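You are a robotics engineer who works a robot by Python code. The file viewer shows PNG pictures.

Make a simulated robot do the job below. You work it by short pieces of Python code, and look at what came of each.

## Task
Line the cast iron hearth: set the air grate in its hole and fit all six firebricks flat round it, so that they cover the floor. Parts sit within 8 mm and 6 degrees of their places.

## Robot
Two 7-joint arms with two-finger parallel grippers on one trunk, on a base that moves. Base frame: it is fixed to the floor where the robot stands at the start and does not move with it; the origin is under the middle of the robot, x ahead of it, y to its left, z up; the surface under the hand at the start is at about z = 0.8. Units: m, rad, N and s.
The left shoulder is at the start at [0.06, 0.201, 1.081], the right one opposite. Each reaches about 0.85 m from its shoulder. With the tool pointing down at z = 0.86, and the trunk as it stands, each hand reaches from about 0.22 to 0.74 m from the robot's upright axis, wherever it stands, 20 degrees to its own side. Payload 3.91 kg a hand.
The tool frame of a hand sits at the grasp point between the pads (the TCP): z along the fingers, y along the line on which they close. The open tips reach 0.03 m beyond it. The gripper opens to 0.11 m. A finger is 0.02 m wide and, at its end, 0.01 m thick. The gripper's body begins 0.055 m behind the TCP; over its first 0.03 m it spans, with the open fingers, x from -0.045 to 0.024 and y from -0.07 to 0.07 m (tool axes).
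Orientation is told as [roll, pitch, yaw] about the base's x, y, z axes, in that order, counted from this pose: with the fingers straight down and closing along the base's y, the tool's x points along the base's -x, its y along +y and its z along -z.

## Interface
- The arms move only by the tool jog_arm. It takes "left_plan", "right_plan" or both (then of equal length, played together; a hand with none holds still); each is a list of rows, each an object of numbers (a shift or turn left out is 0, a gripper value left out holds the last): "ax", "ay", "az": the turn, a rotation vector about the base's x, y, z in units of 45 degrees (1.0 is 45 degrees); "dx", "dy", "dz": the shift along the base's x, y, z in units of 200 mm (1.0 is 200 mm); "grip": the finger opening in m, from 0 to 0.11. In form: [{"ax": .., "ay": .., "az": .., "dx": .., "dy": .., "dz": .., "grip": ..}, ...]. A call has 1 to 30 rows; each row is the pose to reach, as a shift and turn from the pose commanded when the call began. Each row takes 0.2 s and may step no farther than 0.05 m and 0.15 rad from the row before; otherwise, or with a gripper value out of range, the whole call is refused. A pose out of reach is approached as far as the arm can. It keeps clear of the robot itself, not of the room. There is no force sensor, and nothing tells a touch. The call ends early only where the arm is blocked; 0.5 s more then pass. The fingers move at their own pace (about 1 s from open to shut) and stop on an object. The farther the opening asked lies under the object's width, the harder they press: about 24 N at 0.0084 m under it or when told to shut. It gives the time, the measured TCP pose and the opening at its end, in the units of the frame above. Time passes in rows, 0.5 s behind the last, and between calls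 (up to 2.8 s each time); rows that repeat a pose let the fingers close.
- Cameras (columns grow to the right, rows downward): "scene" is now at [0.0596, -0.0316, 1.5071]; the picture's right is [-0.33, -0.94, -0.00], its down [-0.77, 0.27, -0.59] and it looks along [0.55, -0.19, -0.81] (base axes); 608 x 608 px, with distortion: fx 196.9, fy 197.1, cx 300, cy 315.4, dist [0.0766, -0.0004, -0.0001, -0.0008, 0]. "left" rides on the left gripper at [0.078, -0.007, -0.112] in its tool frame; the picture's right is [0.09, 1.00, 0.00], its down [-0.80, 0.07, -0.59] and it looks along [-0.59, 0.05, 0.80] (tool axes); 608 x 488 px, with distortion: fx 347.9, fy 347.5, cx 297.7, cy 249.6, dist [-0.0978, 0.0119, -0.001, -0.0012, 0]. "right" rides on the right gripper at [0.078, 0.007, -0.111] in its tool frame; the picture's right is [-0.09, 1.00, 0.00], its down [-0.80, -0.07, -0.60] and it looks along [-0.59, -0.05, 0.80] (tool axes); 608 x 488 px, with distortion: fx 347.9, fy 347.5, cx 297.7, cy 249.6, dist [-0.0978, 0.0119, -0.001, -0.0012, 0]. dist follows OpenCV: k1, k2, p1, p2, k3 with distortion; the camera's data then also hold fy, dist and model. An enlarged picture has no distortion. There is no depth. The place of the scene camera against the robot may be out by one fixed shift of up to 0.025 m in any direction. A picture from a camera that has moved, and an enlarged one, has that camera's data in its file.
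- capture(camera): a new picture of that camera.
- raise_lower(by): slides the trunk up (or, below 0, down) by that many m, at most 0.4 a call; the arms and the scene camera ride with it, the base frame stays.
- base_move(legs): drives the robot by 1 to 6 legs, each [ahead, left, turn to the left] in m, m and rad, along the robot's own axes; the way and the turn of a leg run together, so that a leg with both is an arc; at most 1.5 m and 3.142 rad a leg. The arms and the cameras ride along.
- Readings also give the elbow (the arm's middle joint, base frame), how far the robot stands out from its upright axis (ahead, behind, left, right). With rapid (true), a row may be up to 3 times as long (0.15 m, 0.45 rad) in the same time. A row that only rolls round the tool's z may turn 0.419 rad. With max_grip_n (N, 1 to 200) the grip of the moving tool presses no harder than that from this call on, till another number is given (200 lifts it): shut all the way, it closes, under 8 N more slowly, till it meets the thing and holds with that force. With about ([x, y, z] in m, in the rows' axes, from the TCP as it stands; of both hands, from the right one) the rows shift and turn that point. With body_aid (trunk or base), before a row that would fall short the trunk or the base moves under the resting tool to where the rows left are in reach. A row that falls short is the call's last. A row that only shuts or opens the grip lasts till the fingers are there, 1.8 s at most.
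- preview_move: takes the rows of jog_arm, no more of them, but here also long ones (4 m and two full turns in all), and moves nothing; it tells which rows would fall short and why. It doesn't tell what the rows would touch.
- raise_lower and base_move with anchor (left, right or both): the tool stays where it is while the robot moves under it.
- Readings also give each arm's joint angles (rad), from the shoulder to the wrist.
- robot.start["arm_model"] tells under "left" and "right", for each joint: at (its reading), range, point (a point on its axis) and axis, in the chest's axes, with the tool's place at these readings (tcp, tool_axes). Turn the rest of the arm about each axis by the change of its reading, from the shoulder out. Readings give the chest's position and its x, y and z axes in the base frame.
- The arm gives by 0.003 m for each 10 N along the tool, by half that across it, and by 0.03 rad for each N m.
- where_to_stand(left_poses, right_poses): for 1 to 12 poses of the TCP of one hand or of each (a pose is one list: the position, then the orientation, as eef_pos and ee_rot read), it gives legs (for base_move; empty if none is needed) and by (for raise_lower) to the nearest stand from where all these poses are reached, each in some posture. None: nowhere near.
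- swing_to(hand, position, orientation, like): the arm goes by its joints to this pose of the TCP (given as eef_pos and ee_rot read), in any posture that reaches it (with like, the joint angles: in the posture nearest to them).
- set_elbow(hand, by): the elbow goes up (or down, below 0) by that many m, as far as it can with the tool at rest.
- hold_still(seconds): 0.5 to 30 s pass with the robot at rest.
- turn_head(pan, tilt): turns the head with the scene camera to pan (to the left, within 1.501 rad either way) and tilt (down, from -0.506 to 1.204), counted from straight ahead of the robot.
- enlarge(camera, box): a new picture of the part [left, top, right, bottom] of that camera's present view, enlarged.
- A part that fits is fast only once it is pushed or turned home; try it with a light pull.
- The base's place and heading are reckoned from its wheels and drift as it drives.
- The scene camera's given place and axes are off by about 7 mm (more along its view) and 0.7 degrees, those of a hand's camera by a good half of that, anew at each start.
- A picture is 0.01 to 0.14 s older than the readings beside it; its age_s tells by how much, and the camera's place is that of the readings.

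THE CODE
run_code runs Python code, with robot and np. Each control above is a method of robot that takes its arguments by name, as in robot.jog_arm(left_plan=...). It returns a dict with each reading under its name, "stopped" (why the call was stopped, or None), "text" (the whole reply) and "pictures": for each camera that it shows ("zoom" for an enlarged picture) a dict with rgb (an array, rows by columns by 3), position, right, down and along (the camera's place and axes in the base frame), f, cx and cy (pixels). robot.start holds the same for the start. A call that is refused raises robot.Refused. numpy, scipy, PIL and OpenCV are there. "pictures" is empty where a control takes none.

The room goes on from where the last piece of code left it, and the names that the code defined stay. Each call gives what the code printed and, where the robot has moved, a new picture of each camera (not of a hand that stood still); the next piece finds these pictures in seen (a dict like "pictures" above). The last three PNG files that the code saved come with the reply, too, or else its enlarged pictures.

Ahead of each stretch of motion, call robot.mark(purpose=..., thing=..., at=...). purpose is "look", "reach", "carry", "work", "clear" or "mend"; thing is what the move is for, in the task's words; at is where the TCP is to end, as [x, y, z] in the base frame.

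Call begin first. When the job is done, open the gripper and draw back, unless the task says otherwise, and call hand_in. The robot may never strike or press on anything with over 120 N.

Request:
begin()

```text
The code runs in /workdir/runs/start0.
time_s: 0.0
left_eef_pos: [0.4438, 0.0407, 1.0745]
left_ee_rot: [0.0, 0.0, 0.0]
left_finger_gap: 0.1099
left_joint angles: [-0.583, 0.532, -0.089, 1.573, -0.278, 1.223, 0.621]
left_elbow: [0.2051, 0.213, 1.3874]
right_eef_pos: [0.357, -0.3284, 1.0387]
right_ee_rot: [0.002, 0.001, -0.001]
right_finger_gap: 0.11
right_joint angles: [0.096, 0.072, -0.122, 1.967, -0.384, 1.058, -0.035]
right_elbow: [0.0816, -0.3202, 1.3983]
trunk travel left (down, up): [-0.525, 0.065]
robot x, y, heading: [0.0004, 0.0012, 0.005]
stands out: [0.496, 0.287, 0.297, 0.399]
chest position: [0.0022, -0.0008, 1.0803]
chest axes: [[1.0, 0.0, -0.0015], [0.0, 1.0, 0.0007], [0.0015, -0.0007, 1.0]]
head pan, tilt: [-0.337, 0.944]
at 0 s; pictures: scene, right, left
```

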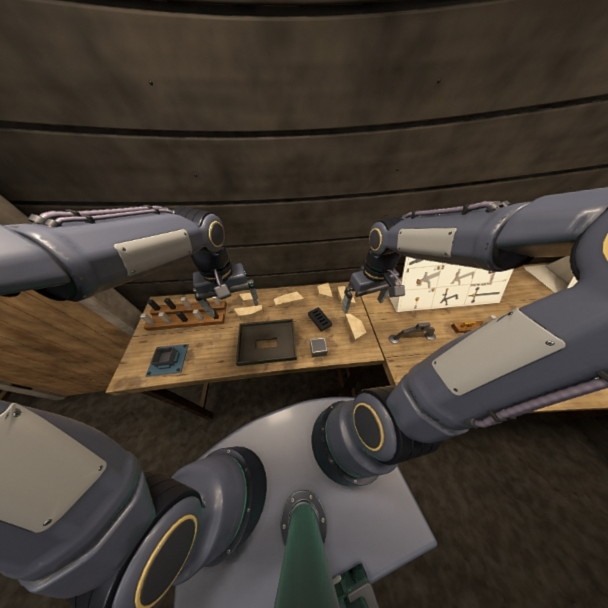

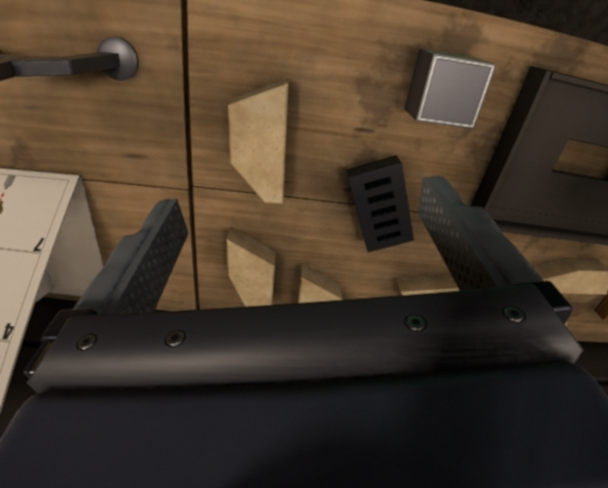

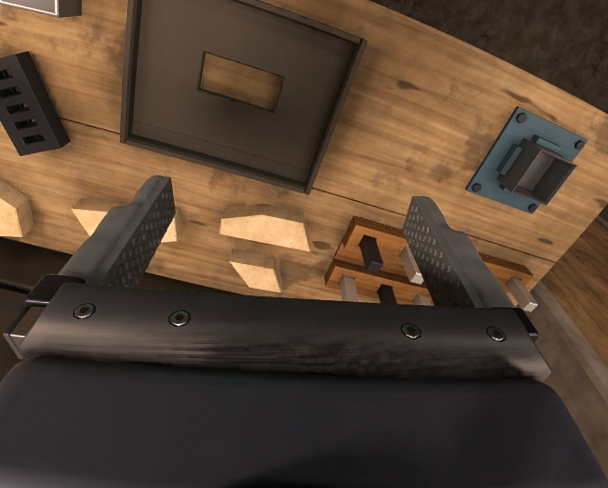

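```python
import json
print({k:v for k,v in robot.start.items() if k not in ('pictures','text')})
for c,p in robot.start['pictures'].items():
    print(c,{k:v for k,v in p.items() if k!='rgb'})
z=robot.enlarge(camera='scene',box=[215,255,385,385])
print(z['text'])
print({k:v for k,v in z['pictures']['zoom'].items() if k!='rgb'}, z['pictures']['zoom']['rgb'].shape)
Z0=z['pictures']['zoom']
```

```text
{'stopped': None, 'time_s': 0.0, 'left_eef_pos': [0.4438, 0.0407, 1.0745], 'left_ee_rot': [0.0, 0.0, 0.0], 'left_finger_gap': 0.1099, 'left_joint angles': [-0.583, 0.532, -0.089, 1.573, -0.278, 1.223, 0.621], 'left_elbow': [0.2051, 0.213, 1.3874], 'right_eef_pos': [0.357, -0.3284, 1.0387], 'right_ee_rot': [0.002, 0.001, -0.001], 'right_finger_gap': 0.11, 'right_joint angles': [0.096, 0.072, -0.122, 1.967, -0.384, 1.058, -0.035], 'right_elbow': [0.0816, -0.3202, 1.3983], 'trunk travel left (down, up)': [-0.525, 0.065], 'robot x, y, heading': [0.0004, 0.0012, 0.005], 'stands out': [0.496, 0.287, 0.297, 0.399], 'chest position': [0.0022, -0.0008, 1.0803], 'chest axes': [[1.0, 0.0, -0.0015], [0.0, 1.0, 0.0007], [0.0015, -0.0007, 1.0]], 'head pan, tilt': [-0.337, 0.944], 'arm_model': {'left': {'at': [-0.58242, 0.53267, -0.08901, 1.57237, -0.27751, 1.22313, 0.62099], 'range': [[-2.25147, 2.25147], [-1.46608, 2.05949], [-2.56563, 2.56563], [0.03491, 2.6529], [-2.86234, 2.86234], [-2.00713, 2.00713], [-3.00197, 3.00197]], 'point': [[0.0586, 0.1468, -0.151], [0.0584, 0.2021, 0.0002], [0.1013, 0.2055, 0.092], [0.2013, 0.2135, 0.3063], [0.2777, 0.1588, 0.2725], [0.4401, 0.0427, 0.2006], [0.4402, 0.0427, 0.1306]], 'axis': [[-0.0014, 0.3435, 0.9392], [0.5504, 0.7843, -0.2861], [-0.4228, -0.0336, -0.9056], [0.4842, 0.8363, -0.2571], [-0.7654, 0.5473, 0.3387], [0.5819, 0.8133, 0.0007], [-0.0021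, 0.0007, 1.0]], 'slides': [False, False, False, False, False, False, False], 'tcp': [0.4405, 0.0426, -0.0044], 'tool_axes': [[-1.0, 0.0001, -0.0021], [0.0001, 1.0, -0.0007], [0.0021, -0.0007, -1.0]]}, 'right': {'at': [0.09547, 0.07103, -0.12182, 1.96716, -0.38397, 1.05819, -0.03438], 'range': [[-2.25147, 2.25147], [-1.46608, 2.05949], [-2.56563, 2.56563], [0.03491, 2.6529], [-2.86234, 2.86234], [-2.00713, 2.00713], [-3.00197, 3.00197]], 'point': [[0.0586, -0.1456, -0.1508], [0.0584, -0.2007, 0.0004], [0.0654, -0.2359, 0.0953], [0.0818, -0.3182, 0.3165], [0.1688, -0.3212, 0.2677], [0.3538, -0.3276, 0.164], [0.354, -0.3277, 0.094]], 'axis': [[0.0014, 0.3423, -0.9396], [0.0949, 0.9353, 0.3409], [0.0692, -0.3478, 0.935], [0.2148, 0.9205, 0.3265], [0.872, -0.0302, -0.4887], [0.0344, 0.9994, -0.0004], [0.002, -0.0004, -1.0]], 'slides': [False, False, False, False, False, False, False], 'tcp': [0.3542, -0.3277, -0.041], 'tool_axes': [[-1.0, 0.0, -0.002], [0.0, 1.0, -0.0004], [0.002, -0.0004, -1.0]]}}}
scene {'position': array([ 0.0596, -0.0316,  1.5071]), 'right': array([-3.308e-01, -9.437e-01, -1.000e-04]), 'down': array([-0.7651,  0.2683, -0.5854]), 'along': array([ 0.5525, -0.1935, -0.8108]), 'f': 196.9, 'cx': 300.0, 'cy': 315.4, 'fy': 197.1, 'dist': array([ 0.0766, -0.0004, -0.0001, -0.0008,  0.    ]), 'model': 'radial', 'age_s': 0.134}
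right {'position': array([ 0.2794, -0.3235,  1.1494]), 'right': array([0.0886, 0.996 , 0.0022]), 'down': array([ 0.8016, -0.0726,  0.5935]), 'along': array([ 0.5914, -0.0508, -0.8048]), 'f': 347.9, 'cx': 297.7, 'cy': 249.6, 'fy': 347.5, 'dist': array([-0.0978,  0.0119, -0.001 , -0.0012,  0.    ]), 'model': 'radial', 'age_s': 0.132}
left {'position': array([0.3648, 0.0341, 1.1864]), 'right': array([-0.0882,  0.9961,  0.0011]), 'down': array([0.8013, 0.0703, 0.5941]), 'along': array([ 0.5917,  0.0533, -0.8044]), 'f': 347.9, 'cx': 297.7, 'cy': 249.6, 'fy': 347.5, 'dist': array([-0.0978,  0.0119, -0.001 , -0.0012,  0.    ]), 'model': 'radial', 'age_s': 0.116}
3.63 times; it has an f, cx and cy of its own
{'position': array([ 0.0596, -0.0316,  1.5071]), 'right': array([-3.308e-01, -9.437e-01, -1.000e-04]), 'down': array([-0.7651,  0.2683, -0.5854]), 'along': array([ 0.5525, -0.1935, -0.8108]), 'f': 713.9, 'cx': 303.5, 'cy': 287.6, 'age_s': 0.134} (608, 608, 3)
at 0 s; pictures: 002_zoom.png
```

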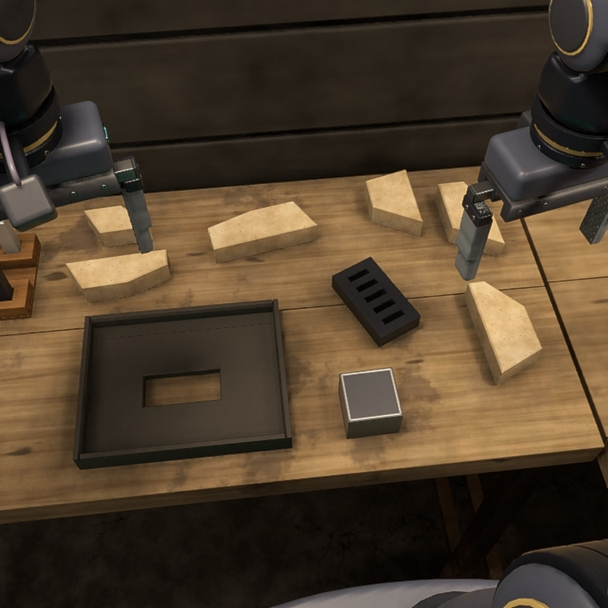

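```python
from PIL import Image
import cv2
Zs={}
def zoom(cam,box,name=None):
    z=robot.enlarge(camera=cam,box=box)
    p=z['pictures']['zoom']
    if name: 
        Zs[name]=p
    return p
zoom('scene',[225,300,325,380],'s_hearth')
zoom('scene',[222,270,322,330],'s_left')
zoom('scene',[295,268,395,368],'s_right')
for k,p in Zs.items(): print(k,p['f'],p['cx'],p['cy'],p['rgb'].shape)
```

```text
s_hearth 1208.7 454.7 154.7 (608, 608, 3)
s_left 1209.6 472.9 397.7 (608, 608, 3)
s_right 1204.3 33.2 288.4 (608, 608, 3)
at 0 s; pictures: 003_zoom.png, 004_zoom.png, 005_zoom.png
```

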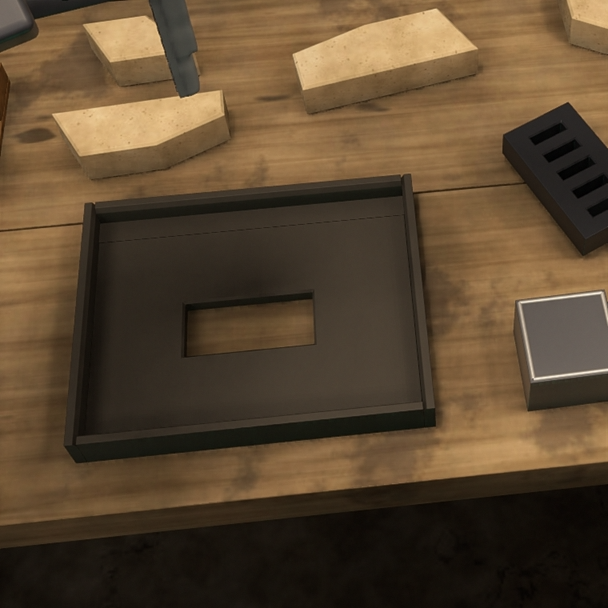

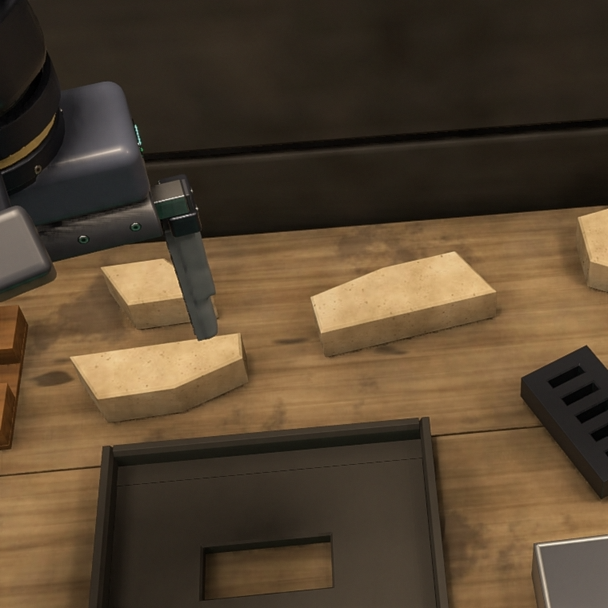

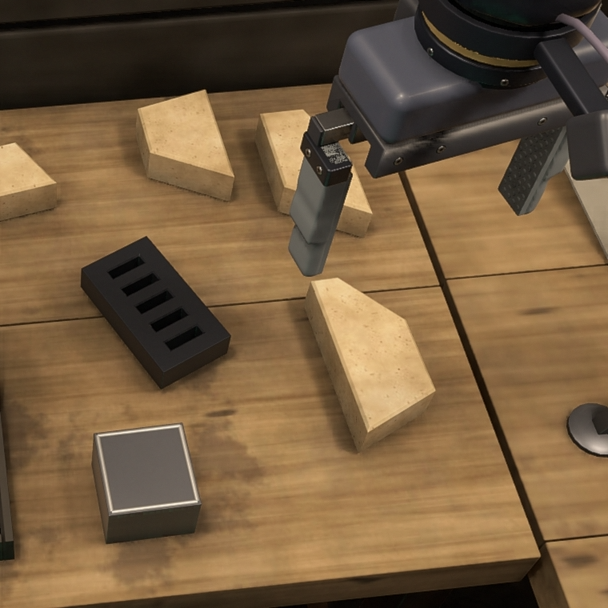

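```python
zoom('left',[100,0,380,210],'l_hearth')
zoom('left',[190,180,340,310],'l_bricks')
zoom('right',[200,60,440,320],'r_bricks')
for k,p in Zs.items(): print(k,p['f'],p['cx'],p['cy'],p['rgb'].shape)
```

```text
s_hearth 1208.7 454.7 154.7 (608, 608, 3)
s_left 1209.6 472.9 397.7 (608, 608, 3)
s_right 1204.3 33.2 288.4 (608, 608, 3)
l_hearth 699.2 431.9 556.2 (486, 608, 3)
l_bricks 1284.2 426.5 260.2 (486, 608, 3)
r_bricks 624.2 260.5 356.9 (486, 608, 3)
at 0 s; pictures: 006_zoom.png, 007_zoom.png, 008_zoom.png
```

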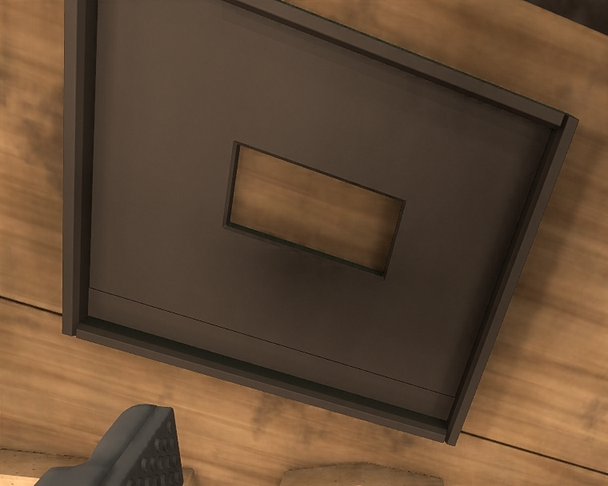

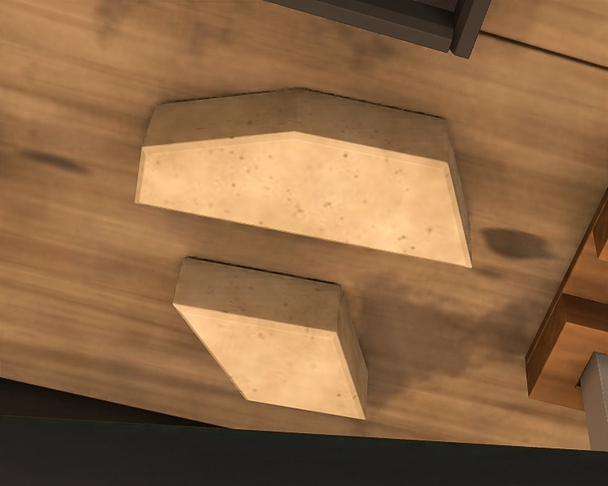

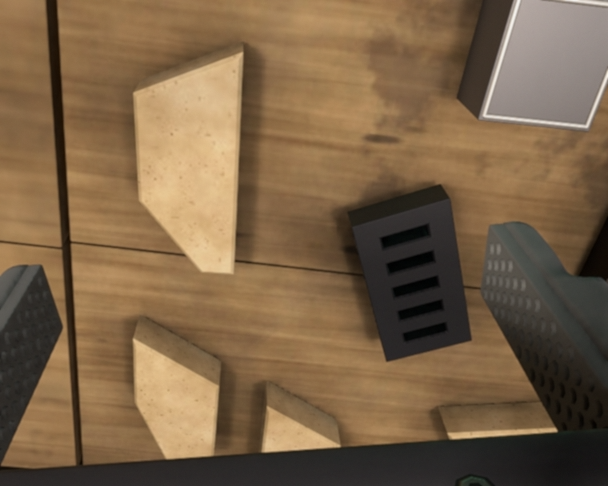

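```python
def ray(p,u,v):
    if 'dist' in p and p.get('dist') is not None:
        K=np.array([[p['f'],0,p['cx']],[0,p.get('fy',p['f']),p['cy']],[0,0,1.]])
        xy=cv2.undistortPointsIter(np.array([[[u,v]]],float),K,np.array(p['dist'],float),None,None,(cv2.TERM_CRITERIA_COUNT|cv2.TERM_CRITERIA_EPS,100,1e-9))[0,0]
    else:
        xy=np.array([(u-p['cx'])/p['f'],(v-p['cy'])/p['f']])
    d=xy[0]*np.array(p['right'])+xy[1]*np.array(p['down'])+np.array(p['along'])
    return np.array(p['position'],float),d/np.linalg.norm(d)
def onz(p,u,v,z):
    o,d=ray(p,u,v); return o+d*(z-o[2])/d[2]
def proj(p,X):
    X=np.atleast_2d(np.array(X,float))-p['position']
    x=X@p['right'];y=X@p['down'];z=X@p['along']
    x=x/z;y=y/z
    if 'dist' in p and p.get('dist') is not None:
        k1,k2,p1,p2,k3=p['dist'];r2=x*x+y*y
        s=1+k1*r2+k2*r2**2+k3*r2**3
        x,y=x*s+2*p1*x*y+p2*(r2+2*x*x),y*s+p1*(r2+2*y*y)+2*p2*x*y
    return np.stack([p['f']*x+p['cx'],p.get('fy',p['f'])*y+p['cy']],-1)
def tri(obs):
    A=np.zeros((3,3));b=np.zeros(3)
    for p,u,v in obs:
        o,d=ray(p,u,v);M=np.eye(3)-np.outer(d,d);A+=M;b+=M@o
    X=np.linalg.solve(A,b)
    res=[np.linalg.norm(np.cross(X-ray(p,u,v)[0],ray(p,u,v)[1])) for p,u,v in obs]
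    return X,res
def ortho(p,z,xr,yr,res=0.0005):
    xs=np.arange(xr[1],xr[0],-res);ys=np.arange(yr[1],yr[0],-res)
    Xg,Yg=np.meshgrid(xs,ys,indexing='ij')
    P=np.stack([Xg.ravel(),Yg.ravel(),np.full(Xg.size,z)],1)
    uv=proj(p,P).astype(np.float32)
    return cv2.remap(p['rgb'],uv[:,0].reshape(Xg.shape),uv[:,1].reshape(Xg.shape),cv2.INTER_CUBIC)
def save(im,name): Image.fromarray(im).save(name)
# hearth outer top corners
sh=Zs['s_hearth'];lh=Zs['l_hearth'];lb=Zs['l_bricks'];sl=Zs['s_left'];sr=Zs['s_right'];rb=Zs['r_bricks']
for nm,o in dict(farleft=[(sh,85,203),(lh,455,445)],farright=[(sh,411,174),(lh,62,334)],nearleft=[(sh,65,445),(lh,578,119)],
   holeFL=[(sh,183,304),(lh,385,278)],holeFR=[(sh,314,292),(lh,223,226)],holeNL=[(sh,183,358),(lh,405,200)],holeNR=[(sh,316,344),(lh,234,141)],
   b1a=[(sl,70,356),(lb,472,268)],b1b=[(sl,241,334),(lb,135,203)],b1c=[(sl,97,399),(lb,448,161)],b1cbot=[(sl,107,422),(lb,445,118)],b1d_bot=[(sl,185,411),(lb,299,87)],
   A1=[(sr,366,430),(rb,243,51)],A2=[(sr,436,390),(rb,134,93)],A3=[(sr,340,278),(rb,201,272)],A4=[(sr,311,281),(rb,234,274)],
   G1=[(sr,146,236),(rb,387,361)],G2=[(sr,81,269),(rb,471,340)],G3=[(sr,231,337),(rb,352,226)],G4=[(sr,165,372),(rb,450,198)]).items():
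    X,r=tri(o);print(nm,X.round(4),np.round(r,4))
```

```text
farleft [0.5154 0.0522 0.8953] [0.0063 0.0063]
farright [ 0.513  -0.1554  0.8212] [0.0087 0.0087]
nearleft [0.385  0.0917 0.8565] [0.0034 0.0034]
holeFL [0.4598 0.0139 0.8393] [0.0067 0.0067]
holeFR [ 0.4499 -0.0668  0.8193] [0.0077 0.0077]
holeNL [0.4253 0.0214 0.8367] [0.0062 0.0062]
holeNR [ 0.4123 -0.0577  0.8232] [0.0074 0.0074]
b1a [0.5342 0.0524 0.9603] [0.0071 0.0071]
b1b [ 0.6307 -0.0502  0.8163] [0.0092 0.0092]
b1c [0.5369 0.0483 0.9127] [0.0069 0.0069]
b1cbot [0.543  0.0488 0.8806] [0.0066 0.0066]
b1d_bot [0.5661 0.0042 0.8347] [0.0092 0.0092]
A1 [ 0.3274 -0.3349  0.875 ] [0.0012 0.0012]
A2 [ 0.3345 -0.3803  0.8876] [0.0035 0.0035]
A3 [ 0.4174 -0.3623  0.8958] [0.0021 0.0021]
A4 [ 0.4253 -0.348   0.8876] [0.0029 0.0029]
G1 [ 0.5058 -0.2698  0.8647] [0.0062 0.0062]
G2 [ 0.4993 -0.2208  0.8584] [0.0057 0.0057]
G3 [ 0.4138 -0.2897  0.8692] [0.0026 0.0026]
G4 [ 0.4064 -0.2419  0.8636] [0.0029 0.0029]
at 0 s; pictures: none, as the robot has not moved
```

```python
zoom('left',[0,0,200,170],'l_grate')
zoom('right',[440,50,608,250],'r_hearth')
zoom('right',[330,130,450,270],'r_grate')
for k,p in Zs.items(): print(k,p['f'],p['cx'],p['cy'],p['rgb'].shape)
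```

```text
s_hearth 1208.7 454.7 154.7 (608, 608, 3)
s_left 1209.6 472.9 397.7 (608, 608, 3)
s_right 1204.3 33.2 288.4 (608, 608, 3)
l_hearth 699.2 431.9 556.2 (486, 608, 3)
l_bricks 1284.2 426.5 260.2 (486, 608, 3)
r_bricks 624.2 260.5 356.9 (486, 608, 3)
l_grate 831.0 826.4 678.8 (486, 608, 3)
r_hearth 746.6 -173.6 484.6 (486, 608, 3)
r_grate 1171.8 -15.6 415.9 (486, 608, 3)
at 0 s; pictures: 009_zoom.png, 010_zoom.png, 011_zoom.png
```

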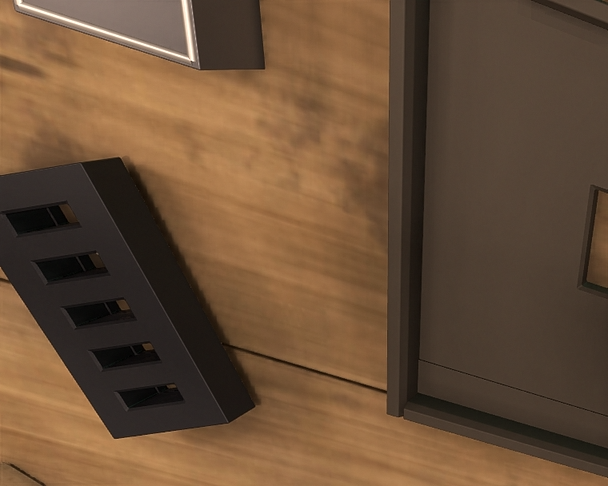

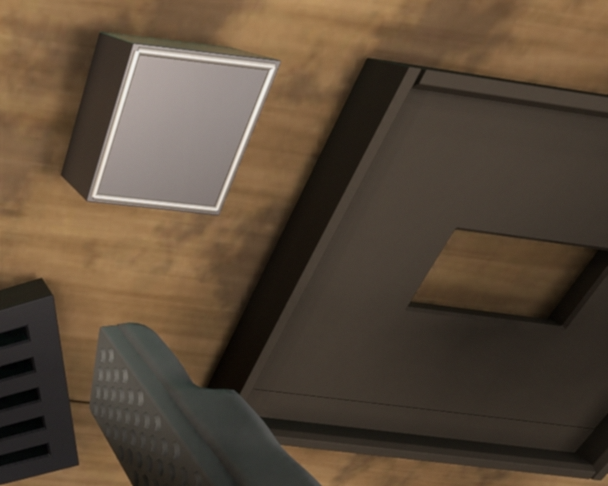

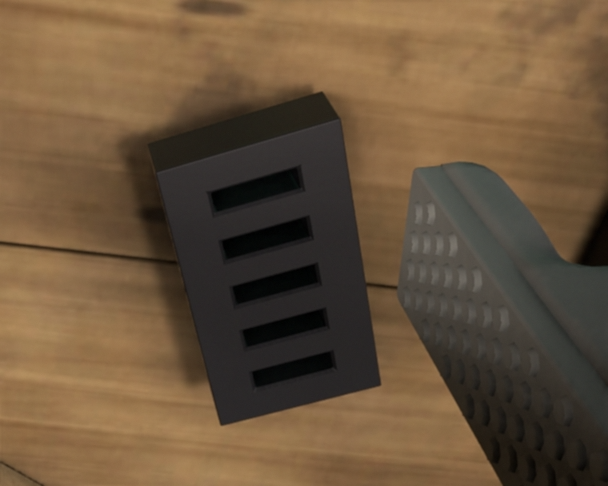

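```python
lg=Zs['l_grate'];rh=Zs['r_hearth'];rg=Zs['r_grate']
pts=dict(G1=[(lg,114,438),(rg,221,425)],G2=[(lg,229,422),(rg,381,385)],G4=[(lg,81,163),(rg,341,119)],G4b=[(lg,121,157),(rg,322,92)],
 cubeFL=[(lg,198,69),(rh,219,214)],cubeFR=[(lg,14,11),(rh,88,200)],
 holeFL=[(lh,385,278),(rh,563,325)],holeFR=[(lh,223,226),(rh,409,305)],holeNR=[(lh,234,141),(rh,456,228)],
 farleft=[(lh,455,445),(rh,600,480)])
for nm,o in pts.items():
    X,r=tri(o);print(nm,X.round(4),np.round(r,4))
```

```text
G1 [ 0.5231 -0.264   0.8319] [0.0005 0.0005]
G2 [ 0.5115 -0.2118  0.8317] [0.0005 0.0005]
G4 [ 0.4175 -0.2333  0.8314] [0.0003 0.0003]
G4b [ 0.4176 -0.2335  0.8097] [0.0005 0.0005]
cubeFL [ 0.384  -0.1735  0.8433] [0.0002 0.0002]
cubeFR [ 0.3737 -0.2268  0.8436] [0.0002 0.0002]
holeFL [0.464  0.0194 0.813 ] [0.0008 0.0008]
holeFR [ 0.4458 -0.0605  0.815 ] [0.001 0.001]
holeNR [ 0.4097 -0.0527  0.8144] [0.0004 0.0004]
farleft [0.547  0.0637 0.8314] [0. 0.]
at 0 s; pictures: none, as the robot has not moved
```

```python
P0=robot.start['pictures']
# table height via correlation of left & right ortho textures
def gray(a): return cv2.cvtColor(a,cv2.COLOR_RGB2GRAY).astype(float)
for z in np.arange(0.794,0.816,0.002):
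    a=gray(ortho(lg,z,(0.40,0.50),(-0.19,-0.15),0.0005));b=gray(ortho(P0['right'],z,(0.40,0.50),(-0.19,-0.15),0.0005))
    a=a[:, :];b=b[:, :]
    a=cv2.GaussianBlur(a,(0,0),2)-cv2.GaussianBlur(a,(0,0),10);b=cv2.GaussianBlur(b,(0,0),2)-cv2.GaussianBlur(b,(0,0),10)
    print(round(z,3),np.corrcoef(a[100:].ravel(),b[100:].ravel())[0,1].round(3))
print(tri([(lg,265,68),(rh,62,177)]))
print('holebot',tri([(lh,385,270),(rh,549,317)]), tri([(lh,230,222),(rh,413,301)]))
o1=ortho(P0['left'],0.8315,(0.28,0.72),(-0.45,0.20),0.0007)
o2=ortho(P0['right'],0.8315,(0.28,0.72),(-0.45,0.20),0.0007)
o3=ortho(Z0,0.8315,(0.28,0.72),(-0.45,0.20),0.0007)
save(o1,'o1.png');save(o2,'o2.png');save(o3,'o3.png')
```

```text
0.794 0.171
0.796 0.266
0.798 0.455
0.8 0.722
0.802 0.876
0.804 0.742
0.806 0.463
0.808 0.252
0.81 0.166
0.812 0.134
0.814 0.085
(array([ 0.38972547, -0.20832229,  0.73971417]), [np.float64(0.0026247173611832716), np.float64(0.0026247173611833176)])
holebot (array([0.46275881, 0.01876107, 0.80477455]), [np.float64(0.00025621007185225395), np.float64(0.00025621007185220294)]) (array([ 0.44456437, -0.05765829,  0.81280656]), [np.float64(0.0005990562515006094), np.float64(0.0005990562515006905)])
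at 0 s; pictures: o1.png, o2.png, o3.png
```

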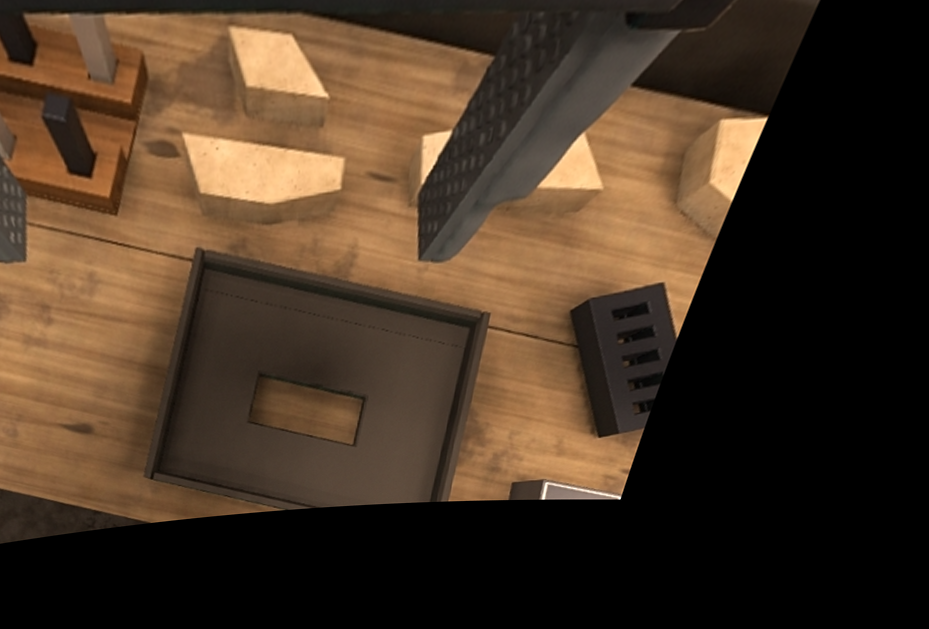

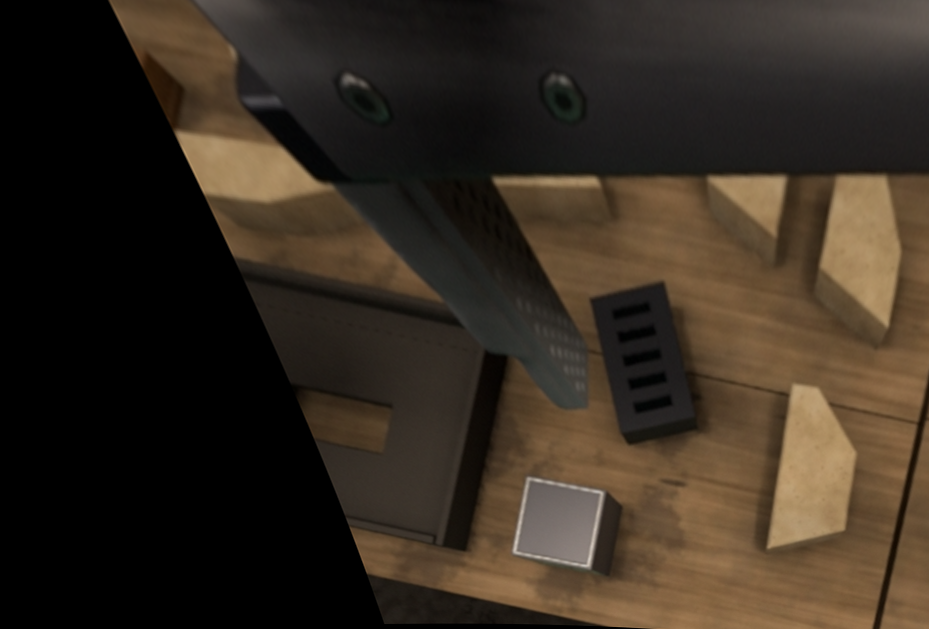

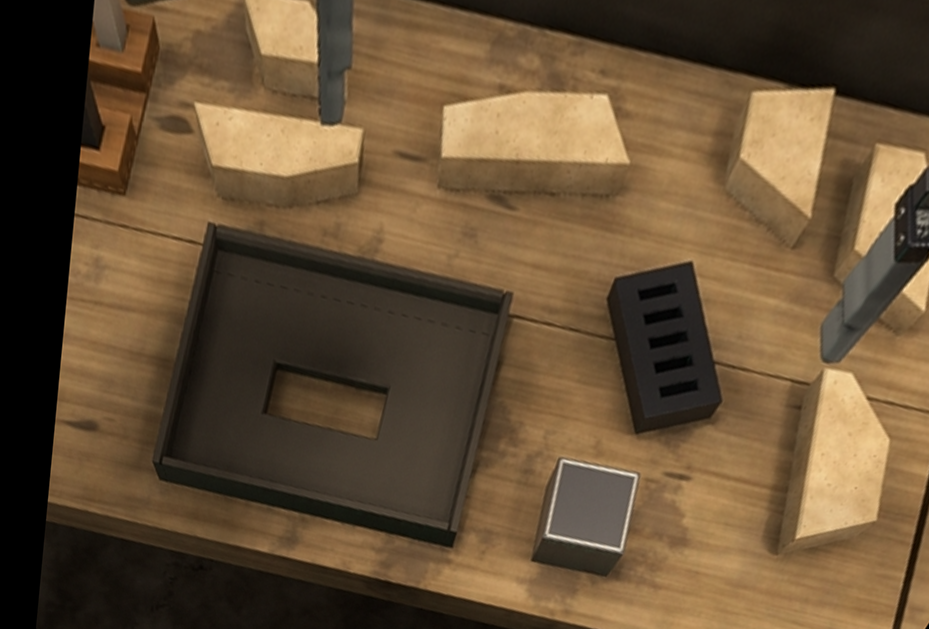

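```python
from scipy.optimize import least_squares
from scipy.spatial.transform import Rotation as Rot
ZT=0.802
def vert_h(p,top,bot,zb=ZT):
    B=onz(p,*bot,zb)
    r=least_squares(lambda h:(proj(p,B+[0,0,h[0]])[0]-top),[0.02])
    return r.x[0].round(4),r.fun.round(1),B.round(4)
print(vert_h(lb,(448,161),(445,118)),vert_h(lb,(296,131),(299,87)),vert_h(lb,(141,146),(156,103)),vert_h(lb,(173,303),(183,257)),vert_h(lb,(336,331),(339,283)))
print(vert_h(rb,(220,385),(222,363)),vert_h(rb,(133,339),(141,316)))
def corr(p,x):
    q=dict(p);R=Rot.from_rotvec(x[3:6]).as_matrix()
    q['position']=np.array(p['position'])+x[:3]
    for k in('right','down','along'):q[k]=R@np.array(p[k])
    return q
# correspondences (scene zoom px, 3D)
T={k:tri(o)[0] for k,o in pts.items()}
HB=0.8255
C=[(sr,146,236,T['G1']),(sr,81,269,T['G2']),(sr,165,372,T['G4']),(sr,231,337,onz(rg,157,172,0.8316)),
(sr,94,433,T['cubeFL']),(sr,183,423,T['cubeFR']),(sr,104,513,onz(rh,279,60,0.8435)),(sr,201,504,onz(rh,134,43,0.8435)),
(sh,183,304,onz(lh,385,278,0.814)),(sh,314,292,onz(lh,223,226,0.814)),(sh,183,358,onz(lh,405,200,0.814)),(sh,316,344,onz(lh,234,141,0.814)),
(sh,85,203,onz(lh,455,445,0.8314)),(sh,411,174,onz(lh,62,334,0.8314)),(sh,65,445,onz(lh,578,119,0.8314)),
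(sl,107,422,onz(lb,445,118,ZT)),(sl,185,411,onz(lb,299,87,ZT)),(sl,248,381,onz(lb,156,103,ZT))]
def f(x): return np.concatenate([proj(corr(p,x),X)[0]-[u,v] for p,u,v,X in C])
r=least_squares(f,np.zeros(6));print(r.x.round(4),r.fun.reshape(-1,2).round(1))
SC=r.x
```

```text
(np.float64(0.0278), array([-1.9,  0. ]), array([0.5864, 0.0605, 0.802 ])) (np.float64(0.0286), array([-4. , -0.6]), array([0.5788, 0.0102, 0.802 ])) (np.float64(0.0282), array([0.4, 0.1]), array([ 0.5892, -0.0382,  0.802 ])) (np.float64(0.0273), array([-1.6, -0.4]), array([ 0.654 , -0.0306,  0.802 ])) (np.float64(0.0283), array([-1.2, -0.1]), array([0.6611, 0.0276, 0.802 ]))
(np.float64(0.0243), array([0.3, 0. ]), array([ 0.5375, -0.3726,  0.802 ])) (np.float64(0.027), array([1.5, 0.4]), array([ 0.4942, -0.4209,  0.802 ]))
[ 0.005   0.0019 -0.0167  0.007   0.0089  0.0116] [[-0.1 -0.6]
 [-0.5 -0.8]
 [-2.5  0.3]
 [-0.9 -1.7]
 [-0.4  1. ]
 [-1.4  0.1]
 [ 6.7  3.5]
 [ 0.4  0.7]
 [-0.4 -0.8]
 [-0.9 -1.8]
 [-1.2 -0.6]
 [-0.6 -0.1]
 [-0.   0.3]
 [-1.6 -1.1]
 [-0.5 -1.5]
 [ 2.6  0.8]
 [-0.7  1. ]
 [ 1.7  1.1]]
at 0 s; pictures: none, as the robot has not moved
```

```python
C=[c for i,c in enumerate(C) if i!=6]
r=least_squares(f,np.zeros(6),loss='soft_l1');print(r.x.round(4),np.abs(r.fun).max())
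SC=r.x
zoom('scene',[305,268,367,322],'s_far')
zoom('scene',[262,280,316,318],'s_mid')
zoom('scene',[335,305,377,345],'s_A')
```

```text
[ 0.0085  0.0093 -0.0163 -0.0009  0.0128  0.0072] 2.146765797970147
at 0 s; pictures: 012_zoom.png, 013_zoom.png, 014_zoom.png
```

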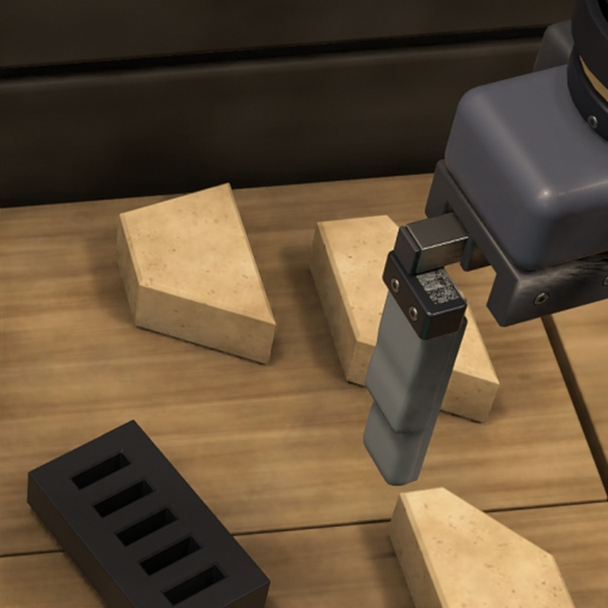

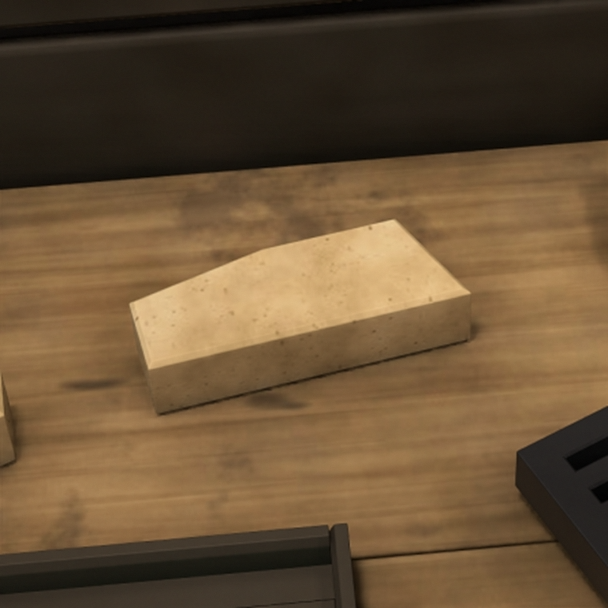

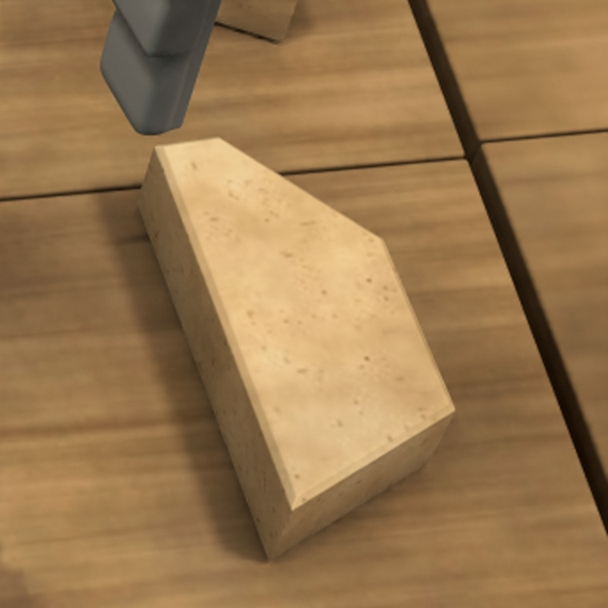

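```python
sf=corr(Zs['s_far'],SC);sm=corr(Zs['s_mid'],SC);sA=corr(Zs['s_A'],SC);shc=corr(sh,SC);slc=corr(sl,SC);src=corr(sr,SC)
print(vert_h(sm,(149,370),(159,414)),vert_h(sm,(471,294),(470,340)),vert_h(sA,(293,509),(269,561)),vert_h(sf,(275,324),(269,364)),vert_h(sf,(499,384),(485,422)),vert_h(slc,(97,399),(107,422)))
ZB=0.829
def poly(p,L,z=ZB): return np.array([onz(p,u,v,z)[:2] for u,v in L])
B={}
B['A']=poly(sA,[(293,509),(455,409),(385,240),(220,138),(155,147)])
B['A_r']=poly(rb,[(243,51),(134,93),(139,200),(201,272),(234,274)])
B['B']=np.vstack([poly(sf,[(499,384),(358,342),(318,222),(388,215)]),poly(rb,[(135,402)])])[[0,4,3,2,1]]
B['B_r']=poly(rb,[(133,339),(135,402),(220,385)])
B['C']=poly(sf,[(275,324),(230,183),(119,214),(139,287)])
B['D']=poly(sm,[(149,370),(471,294),(394,219),(257,251),(130,303)])
B['E']=poly(lb,[(472,268),(448,161),(296,131),(141,146),(135,203)])
B['E_s']=poly(slc,[(70,356),(97,399),(176,388),(243,359),(241,334)])
B['F']=poly(lb,[(366,420),(336,331),(173,303),(246,400)])
def desc(P):
    n=len(P);L=[np.linalg.norm(P[(i+1)%n]-P[i])*1000 for i in range(n)]
    A=[]
    for i in range(n):
        a=P[i-1]-P[i];b=P[(i+1)%n]-P[i];A.append(np.degrees(np.arccos(a@b/np.linalg.norm(a)/np.linalg.norm(b))))
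    ar=0.5*np.sum(P[:,0]*np.roll(P[:,1],-1)-P[:,1]*np.roll(P[:,0],-1))
    return 'L',np.round(L,1),'A',np.round(A,1),'area',round(ar*1e6)
for k,P in B.items(): print(k,(P*1000).round(1).tolist(),desc(P))
# tray inner corners at floor
tl=poly(lh,[(448,421),(554,130),(88,316)],0.814);print(tl)
print('outer',poly(lh,[(455,445),(62,334),(578,119)],0.8314), poly(shc,[(85,203),(411,174),(435,408),(65,445)],0.8314))
print('hole',poly(lh,[(385,278),(223,226),(234,141),(405,200)],0.814),desc(poly(lh,[(385,278),(223,226),(234,141),(405,200)],0.814)))
Gp=poly(rg,[(221,425),(381,385),(341,119),(157,172)],0.8316);print(Gp,desc(Gp))
```

```text
(np.float64(0.0278), array([ 2.9, -0.5]), array([ 0.5927, -0.0954,  0.802 ])) (np.float64(0.0283), array([0.3, 0. ]), array([ 0.5888, -0.2219,  0.802 ])) (np.float64(0.0286), array([0.8, 0.4]), array([ 0.3372, -0.3376,  0.802 ])) (np.float64(0.0276), array([2.4, 0.5]), array([ 0.5535, -0.3456,  0.802 ])) (np.float64(0.0271), array([0.1, 0. ]), array([ 0.492 , -0.4233,  0.802 ])) (np.float64(0.0274), array([-0.,  0.]), array([0.5871, 0.0616, 0.802 ]))
A [[338.1, -338.2], [351.0, -392.9], [404.5, -401.8], [450.0, -374.8], [453.1, -356.0]] ('L', array([ 56.2,  54.3,  53. ,  19. , 116.4]), 'A', array([ 67.9, 112.7, 139.9, 130. ,  89.5]), 'area', 4859)
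A_r [[336.7, -336.1], [350.6, -390.8], [404.5, -399.5], [450.8, -372.6], [453.9, -353.8]] ('L', array([ 56.4,  54.6,  53.6,  19.1, 118.4]), 'A', array([ 67.3, 113.3, 140.8, 129.2,  89.5]), 'area', 4928)
B [[492.1, -423.3], [544.8, -431.2], [598.5, -422.3], [604.8, -389.5], [533.3, -375.5]] ('L', array([53.3, 54.4, 33.4, 72.9, 63.1]), 'A', array([ 57.8, 162. , 110.4,  90.1, 119.6]), 'area', 4187)
B_r [[493.8, -421.8], [544.8, -431.2], [535.4, -372.4]] ('L', array([51.8, 59.6, 64.5]), 'A', array([60.4, 70.4, 49.2]), 'area', 1455)
C [[554.6, -345.0], [640.9, -360.9], [639.0, -304.0], [594.3, -295.8]] ('L', array([87.7, 57. , 45.5, 63.1]), 'A', array([ 61.6,  77.7, 102.2, 118.6]), 'area', 3702)
D [[593.5, -94.3], [589.8, -222.1], [636.3, -206.1], [637.5, -149.7], [627.7, -95.8]] ('L', array([127.9,  49.1,  56.4,  54.8,  34.3]), 'A', array([ 89.2,  69.3, 110.3, 168.4, 102.8]), 'area', 5133)
E [[629.7, 73.8], [586.9, 61.2], [579.9, 11.4], [589.9, -38.6], [612.5, -41.6]] ('L', array([ 44.6,  50.4,  50.9,  22.8, 116.7]), 'A', array([ 65.1, 114.4, 160.6, 108.8,  91. ]), 'area', 3911)
E_s [[629.4, 73.5], [587.4, 61.6], [579.5, 10.0], [589.0, -37.9], [610.8, -41.4]] ('L', array([ 43.7,  52.2,  48.9,  22. , 116.4]), 'A', array([ 65. , 114.6, 160. , 110.3,  90.2]), 'area', 3818)
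F [[705.1, 41.5], [662.2, 28.1], [654.3, -30.1], [698.7, -4.1]] ('L', array([45. , 58.7, 51.5, 46. ]), 'A', array([ 64.7, 115. ,  52. , 128.3]), 'area', 2126)
[[ 0.54091294  0.05947744]
 [ 0.39285343  0.09297533]
 [ 0.49759192 -0.13595798]]
outer [[ 0.54700933  0.06373247]
 [ 0.50187084 -0.14308554]
 [ 0.38661015  0.09977042]] [[ 0.54699271  0.06345807]
 [ 0.50091218 -0.14343008]
 [ 0.33967355 -0.106586  ]
 [ 0.38621078  0.10005461]]
hole [[ 0.46454696  0.01925695]
 [ 0.44702637 -0.06112076]
 [ 0.41011044 -0.05288859]
 [ 0.42766146  0.02709128]] ('L', array([82.3, 37.8, 81.9, 37.7]), 'A', array([89.7, 89.7, 90.2, 90.4]), 'area', -3100)
[[ 0.52399054 -0.26399689]
 [ 0.5121166  -0.2117593 ]
 [ 0.41765976 -0.2333727 ]
 [ 0.42925932 -0.28548191]] ('L', array([53.6, 96.9, 53.4, 97.1]), 'A', array([90. , 89.9, 90.3, 89.8]), 'area', 5188)
at 0 s; pictures: none, as the robot has not moved
```

```python
d2r=np.pi/180
poses=dict(G=[0.47,-0.249,0.845,0,0,12.8*d2r],Gp=[0.437,-0.017,0.85,0,0,77.7*d2r],A=[0.385,-0.371,0.85,0,0,-8.8*d2r],Ap=[0.42,-0.09,0.865,0,0,167.7*d2r],
 B=[0.545,-0.405,0.85,0,0,-11*d2r],Bp=[0.485,-0.065,0.865,0,0,-102.3*d2r],C=[0.61,-0.327,0.85,0,0,-10.4*d2r],D=[0.614,-0.17,0.85,0,0,88.3*d2r],E=[0.602,0.025,0.85,0,0,-98.5*d2r],F=[0.68,0.01,0.85,0,0,82.3*d2r])
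print(robot.where_to_stand(right_poses=list(poses.values()))['text'])
print(robot.where_to_stand(left_poses=[poses[k] for k in 'DEF'])['text'])
for k in poses: print(k,robot.where_to_stand(right_poses=[poses[k]])['text'])
zoom('scene',[130,330,430,530],'s_base')
zoom('scene',[130,255,260,355],'s_rack')
```

```text
legs: [[0.075, 0.075, 0.0], [0.0, 0.0, 0.262]]
by: 0.0
legs: [[0.075, -0.075, 0.0], [0.0, 0.0, -0.262]]
by: 0.0
G legs: []
by: 0.0
Gp legs: [[0.0, 0.075, 0.0]]
by: 0.0
A legs: []
by: 0.0
Ap legs: []
by: 0.0
B legs: []
by: 0.0
Bp legs: []
by: 0.0
C legs: [[0.075, 0.0, 0.0]]
by: 0.0
D legs: [[0.075, 0.0, 0.0]]
by: 0.0
E legs: [[0.075, 0.075, 0.0]]
by: 0.0
F legs: [[0.075, 0.075, 0.0], [0.0, 0.0, 0.262]]
by: 0.0
at 0 s; pictures: scene, 027_zoom.png, 028_zoom.png
```

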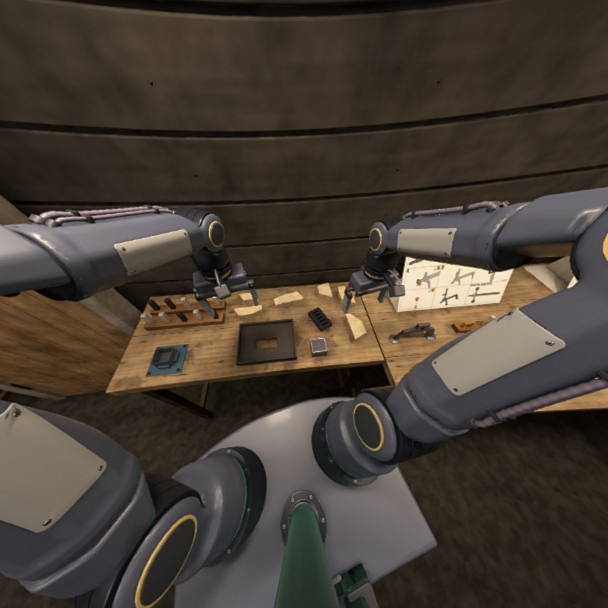

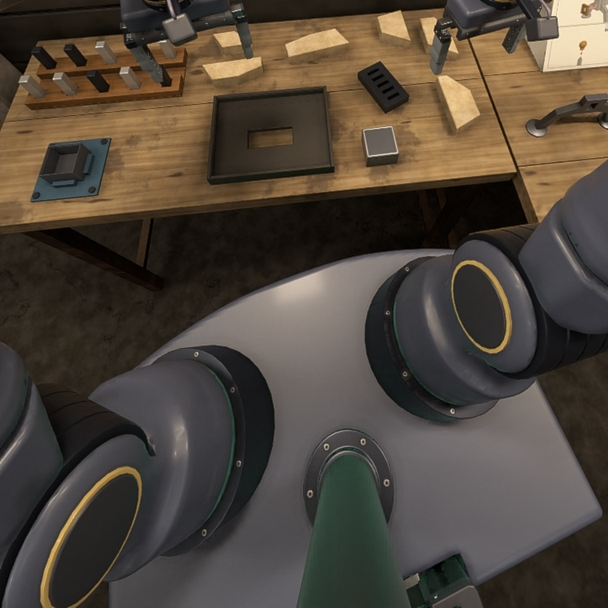

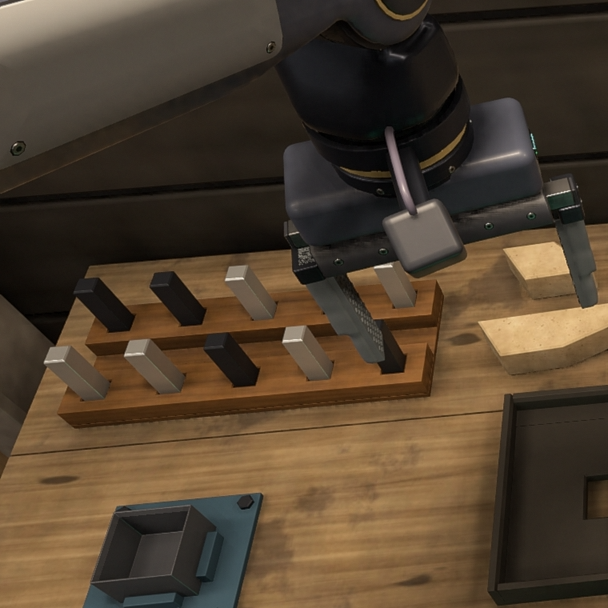

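```python
sb=corr(Zs['s_base'],SC);sk=corr(Zs['s_rack'],SC);S0=corr(P0['scene'],SC)
print('left leg foot',onz(sb,160,288,0),'stretcher?',onz(sb,140,265,0.15))
print('table near edge',onz(sb,0,226,ZT),onz(sb,515,172,ZT))
print('right leg pts',[onz(sb,428,232,z).round(3) for z in(0,0.15,0.3)],[onz(sb,445,205,z).round(3) for z in(0,0.15,0.3,0.5)],[onz(sb,420,250,z).round(3) for z in(0,0.15,0.3,0.5)])
print('chest front',[onz(sb,330,262,z).round(3) for z in(0.85,0.9,0.93)])
print('table far edge',onz(sm,0,189,ZT),onz(sm,607,141,ZT),onz(sk,88,266,ZT))
print('rack', vert_h(sk,(431,346),(431,395)), onz(sk,431,395,ZT), onz(sk,441,320,ZT), vert_h(sk,(286,333),(310,380),0.825),vert_h(sk,(376,268),(396,308),0.84))
AM=robot.start['arm_model']
def fk(side,q,chest=np.array([0.0022,-0.0008,1.0803]),Rc=np.eye(3)):
    m=AM[side];R=np.eye(3);t=np.zeros(3);pts=[]
    for i in range(7):
        a=np.array(m['axis'][i]);a/=np.linalg.norm(a);p=np.array(m['point'][i])
        pts.append(R@p+t)
        Ri=Rot.from_rotvec(a*(q[i]-m['at'][i])).as_matrix()
        t=R@(p-Ri@p)+t;R=R@Ri
    return Rc@(R@np.array(m['tcp'])+t)+chest,Rc@R@np.array(m['tool_axes']).T,np.array(pts)@Rc.T+chest
R0=np.diag([-1.,1,-1])
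def Rtool(yaw): return Rot.from_euler('z',yaw).as_matrix()@R0
def ik(side,p,yaw,q0,chest=np.array([0.0022,-0.0008,1.0803]),Rc=np.eye(3)):
    rng=np.array(AM[side]['range'])
    def g(q):
        x,R,_=fk(side,q,chest,Rc)
        return np.concatenate([(x-p)*100,Rot.from_matrix(R@Rtool(yaw).T).as_rotvec()*30,(q-q0)[:6]*0.03])
    r=least_squares(g,np.clip(q0,rng[:,0]+1e-3,rng[:,1]-1e-3),bounds=(rng[:,0],rng[:,1]))
    return r.x,np.linalg.norm(r.fun[:3])*10,np.linalg.norm(r.fun[3:6])/30
for bx,by in[(0.08,0),(0.10,0.03)]:
  print('base',bx,by)
  for side in('right','left'):
    for k,p in poses.items():
        if side=='left' and k not in 'DEFGp': continue
        q,e,er=ik(side,np.array(p[:3]),0,np.array(AM[side]['at']),np.array([0.0022+bx,by,1.0803]))
        print(side,k,q.round(2),round(e,1),round(er,3))
```

```text
left leg foot [0.46554791 0.45217438 0.        ] stretcher? [0.50865678 0.45547479 0.15      ]
table near edge [0.42792856 0.43292754 0.802     ] [ 0.23965188 -0.40668248  0.802     ]
right leg pts [array([ 0.345, -0.445,  0.   ]), array([ 0.317, -0.402,  0.15 ]), array([ 0.29, -0.36,  0.3 ])] [array([ 0.412, -0.545,  0.   ]), array([ 0.377, -0.492,  0.15 ]), array([ 0.342, -0.439,  0.3  ]), array([ 0.296, -0.369,  0.5  ])] [array([ 0.3  , -0.393,  0.   ]), array([ 0.277, -0.356,  0.15 ]), array([ 0.254, -0.318,  0.3  ]), array([ 0.222, -0.269,  0.5  ])]
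chest front [array([ 0.195, -0.052,  0.85 ]), array([ 0.185, -0.05 ,  0.9  ]), array([ 0.179, -0.048,  0.93 ])]
table far edge [ 0.72803698 -0.06285434  0.802     ] [ 0.6726171  -0.31355753  0.802     ] [0.82921415 0.40449527 0.802     ]
rack (np.float64(0.0539), array([-21. ,  11.9]), array([0.5871, 0.1254, 0.802 ])) [0.58706548 0.12540791 0.802     ] [0.6637524  0.10799182 0.802     ] (np.float64(0.0578), array([-6.8,  5. ]), array([0.6159, 0.2116, 0.825 ])) (np.float64(0.0507), array([-1.5,  0.8]), array([0.6557, 0.1348, 0.84  ]))
base 0.08 0
right G [ 0.05  0.65 -0.14  2.06 -0.63  0.45  0.41] 0.0 0.0
right Gp [-0.44  0.88  0.08  2.01 -0.75  0.55  1.2 ] 0.0 0.0
right A [ 0.36  0.46 -0.29  2.19 -0.49  0.35 -0.16] 0.0 0.0
right Ap [-0.32  0.72  0.03  2.18 -0.8   0.5   1.1 ] 0.0 0.0
right B [ 0.36  0.72 -0.15  1.6  -0.33  0.7  -0.22] 0.0 0.0
right Bp [-0.31  0.82  0.05  1.93 -0.66  0.62  0.92] 0.0 0.0
right C [ 0.2   0.85 -0.1   1.45 -0.38  0.79 -0.01] 0.0 0.0
right D [-0.06  0.93 -0.03  1.5  -0.47  0.78  0.39] 0.0 0.0
right E [-0.38  1.14  0.06  1.32 -0.49  0.89  0.76] 0.0 0.0
right F [-0.33  1.29  0.03  0.94 -0.41  1.07  0.56] 0.0 0.0
left G [-0.88  1.4   0.04  1.07 -0.31  0.98  1.1 ] 0.0 0.0
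left Gp [-0.65  0.94 -0.08  1.93 -0.46  0.52  1.03] 0.0 0.0
left D [-0.64  1.46 -0.04  0.77 -0.27  1.14  0.77] 0.0 0.0
left E [-0.41  1.08 -0.12  1.41 -0.31  0.8   0.57] 0.0 0.0
left F [-0.36  1.26 -0.11  0.98 -0.26  1.03  0.47] 0.0 0.0
base 0.1 0.03
right G [ 0.12  0.6  -0.18  2.11 -0.62  0.42  0.3 ] 0.0 0.0
right Gp [-0.41  0.83  0.05  2.12 -0.82  0.49  1.23] 0.0 0.0
right A [ 0.46  0.43 -0.31  2.18 -0.41  0.35 -0.35] 0.0 0.0
right Ap [-0.27  0.66 -0.    2.28 -0.86  0.45  1.1 ] 0.0 0.0
right B [ 0.42  0.69 -0.17  1.61 -0.3   0.69 -0.32] 0.0 0.0
right Bp [-0.26  0.75  0.03  2.04 -0.7   0.57  0.92] 0.0 0.0
right C [ 0.26  0.8  -0.11  1.5  -0.36  0.76 -0.08] 0.0 0.0
right D [-0.01  0.87 -0.05  1.6  -0.48  0.73  0.35] 0.0 0.0
right E [-0.34  1.07  0.05  1.47 -0.52  0.82  0.77] 0.0 0.0
right F [-0.29  1.19  0.03  1.12 -0.43  0.98  0.57] 0.0 0.0
left G [-0.93  1.45  0.06  0.99 -0.3   1.02  1.15] 0.0 0.0
left Gp [-0.72  0.97 -0.04  1.92 -0.47  0.53  1.13] 0.0 0.0
left D [-0.69  1.49 -0.02  0.74 -0.27  1.16  0.82] 0.0 0.0
left E [-0.47  1.08 -0.1   1.44 -0.32  0.79  0.66] 0.0 0.0
left F [-0.42  1.26 -0.1   1.03 -0.27  1.    0.54] 0.0 0.0
at 0 s; pictures: none, as the robot has not moved
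```

```python
robot.mark(purpose='reach',thing='air grate and firebricks',at=[0.437,-0.328,1.039])
r=robot.base_move(legs=[[0.08,0,0]])
print(r['text'])
```

```text
time_s: 1.4
left_eef_pos: [0.5239, 0.0417, 1.0752]
left_ee_rot: [0.001, 0.005, 0.001]
left_finger_gap: 0.1099
left_joint angles: [-0.581, 0.534, -0.089, 1.571, -0.278, 1.225, 0.62]
left_elbow: [0.2828, 0.2134, 1.3861]
right_eef_pos: [0.4379, -0.3282, 1.0382]
right_ee_rot: [0.002, 0.003, -0.001]
right_finger_gap: 0.11
right_joint angles: [0.096, 0.073, -0.122, 1.965, -0.382, 1.059, -0.035]
right_elbow: [0.165, -0.3194, 1.3991]
trunk travel left (down, up): [-0.525, 0.065]
robot x, y, heading: [0.0808, 0.0022, -0.0]
stands out: [0.497, 0.287, 0.297, 0.399]
chest position: [0.0814, -0.0008, 1.0795]
chest axes: [[1.0, 0.0005, -0.0021], [-0.0005, 1.0, 0.0007], [0.0021, -0.0007, 1.0]]
head pan, tilt: [-0.337, 0.944]
at 1 s; pictures: scene, right, left
```

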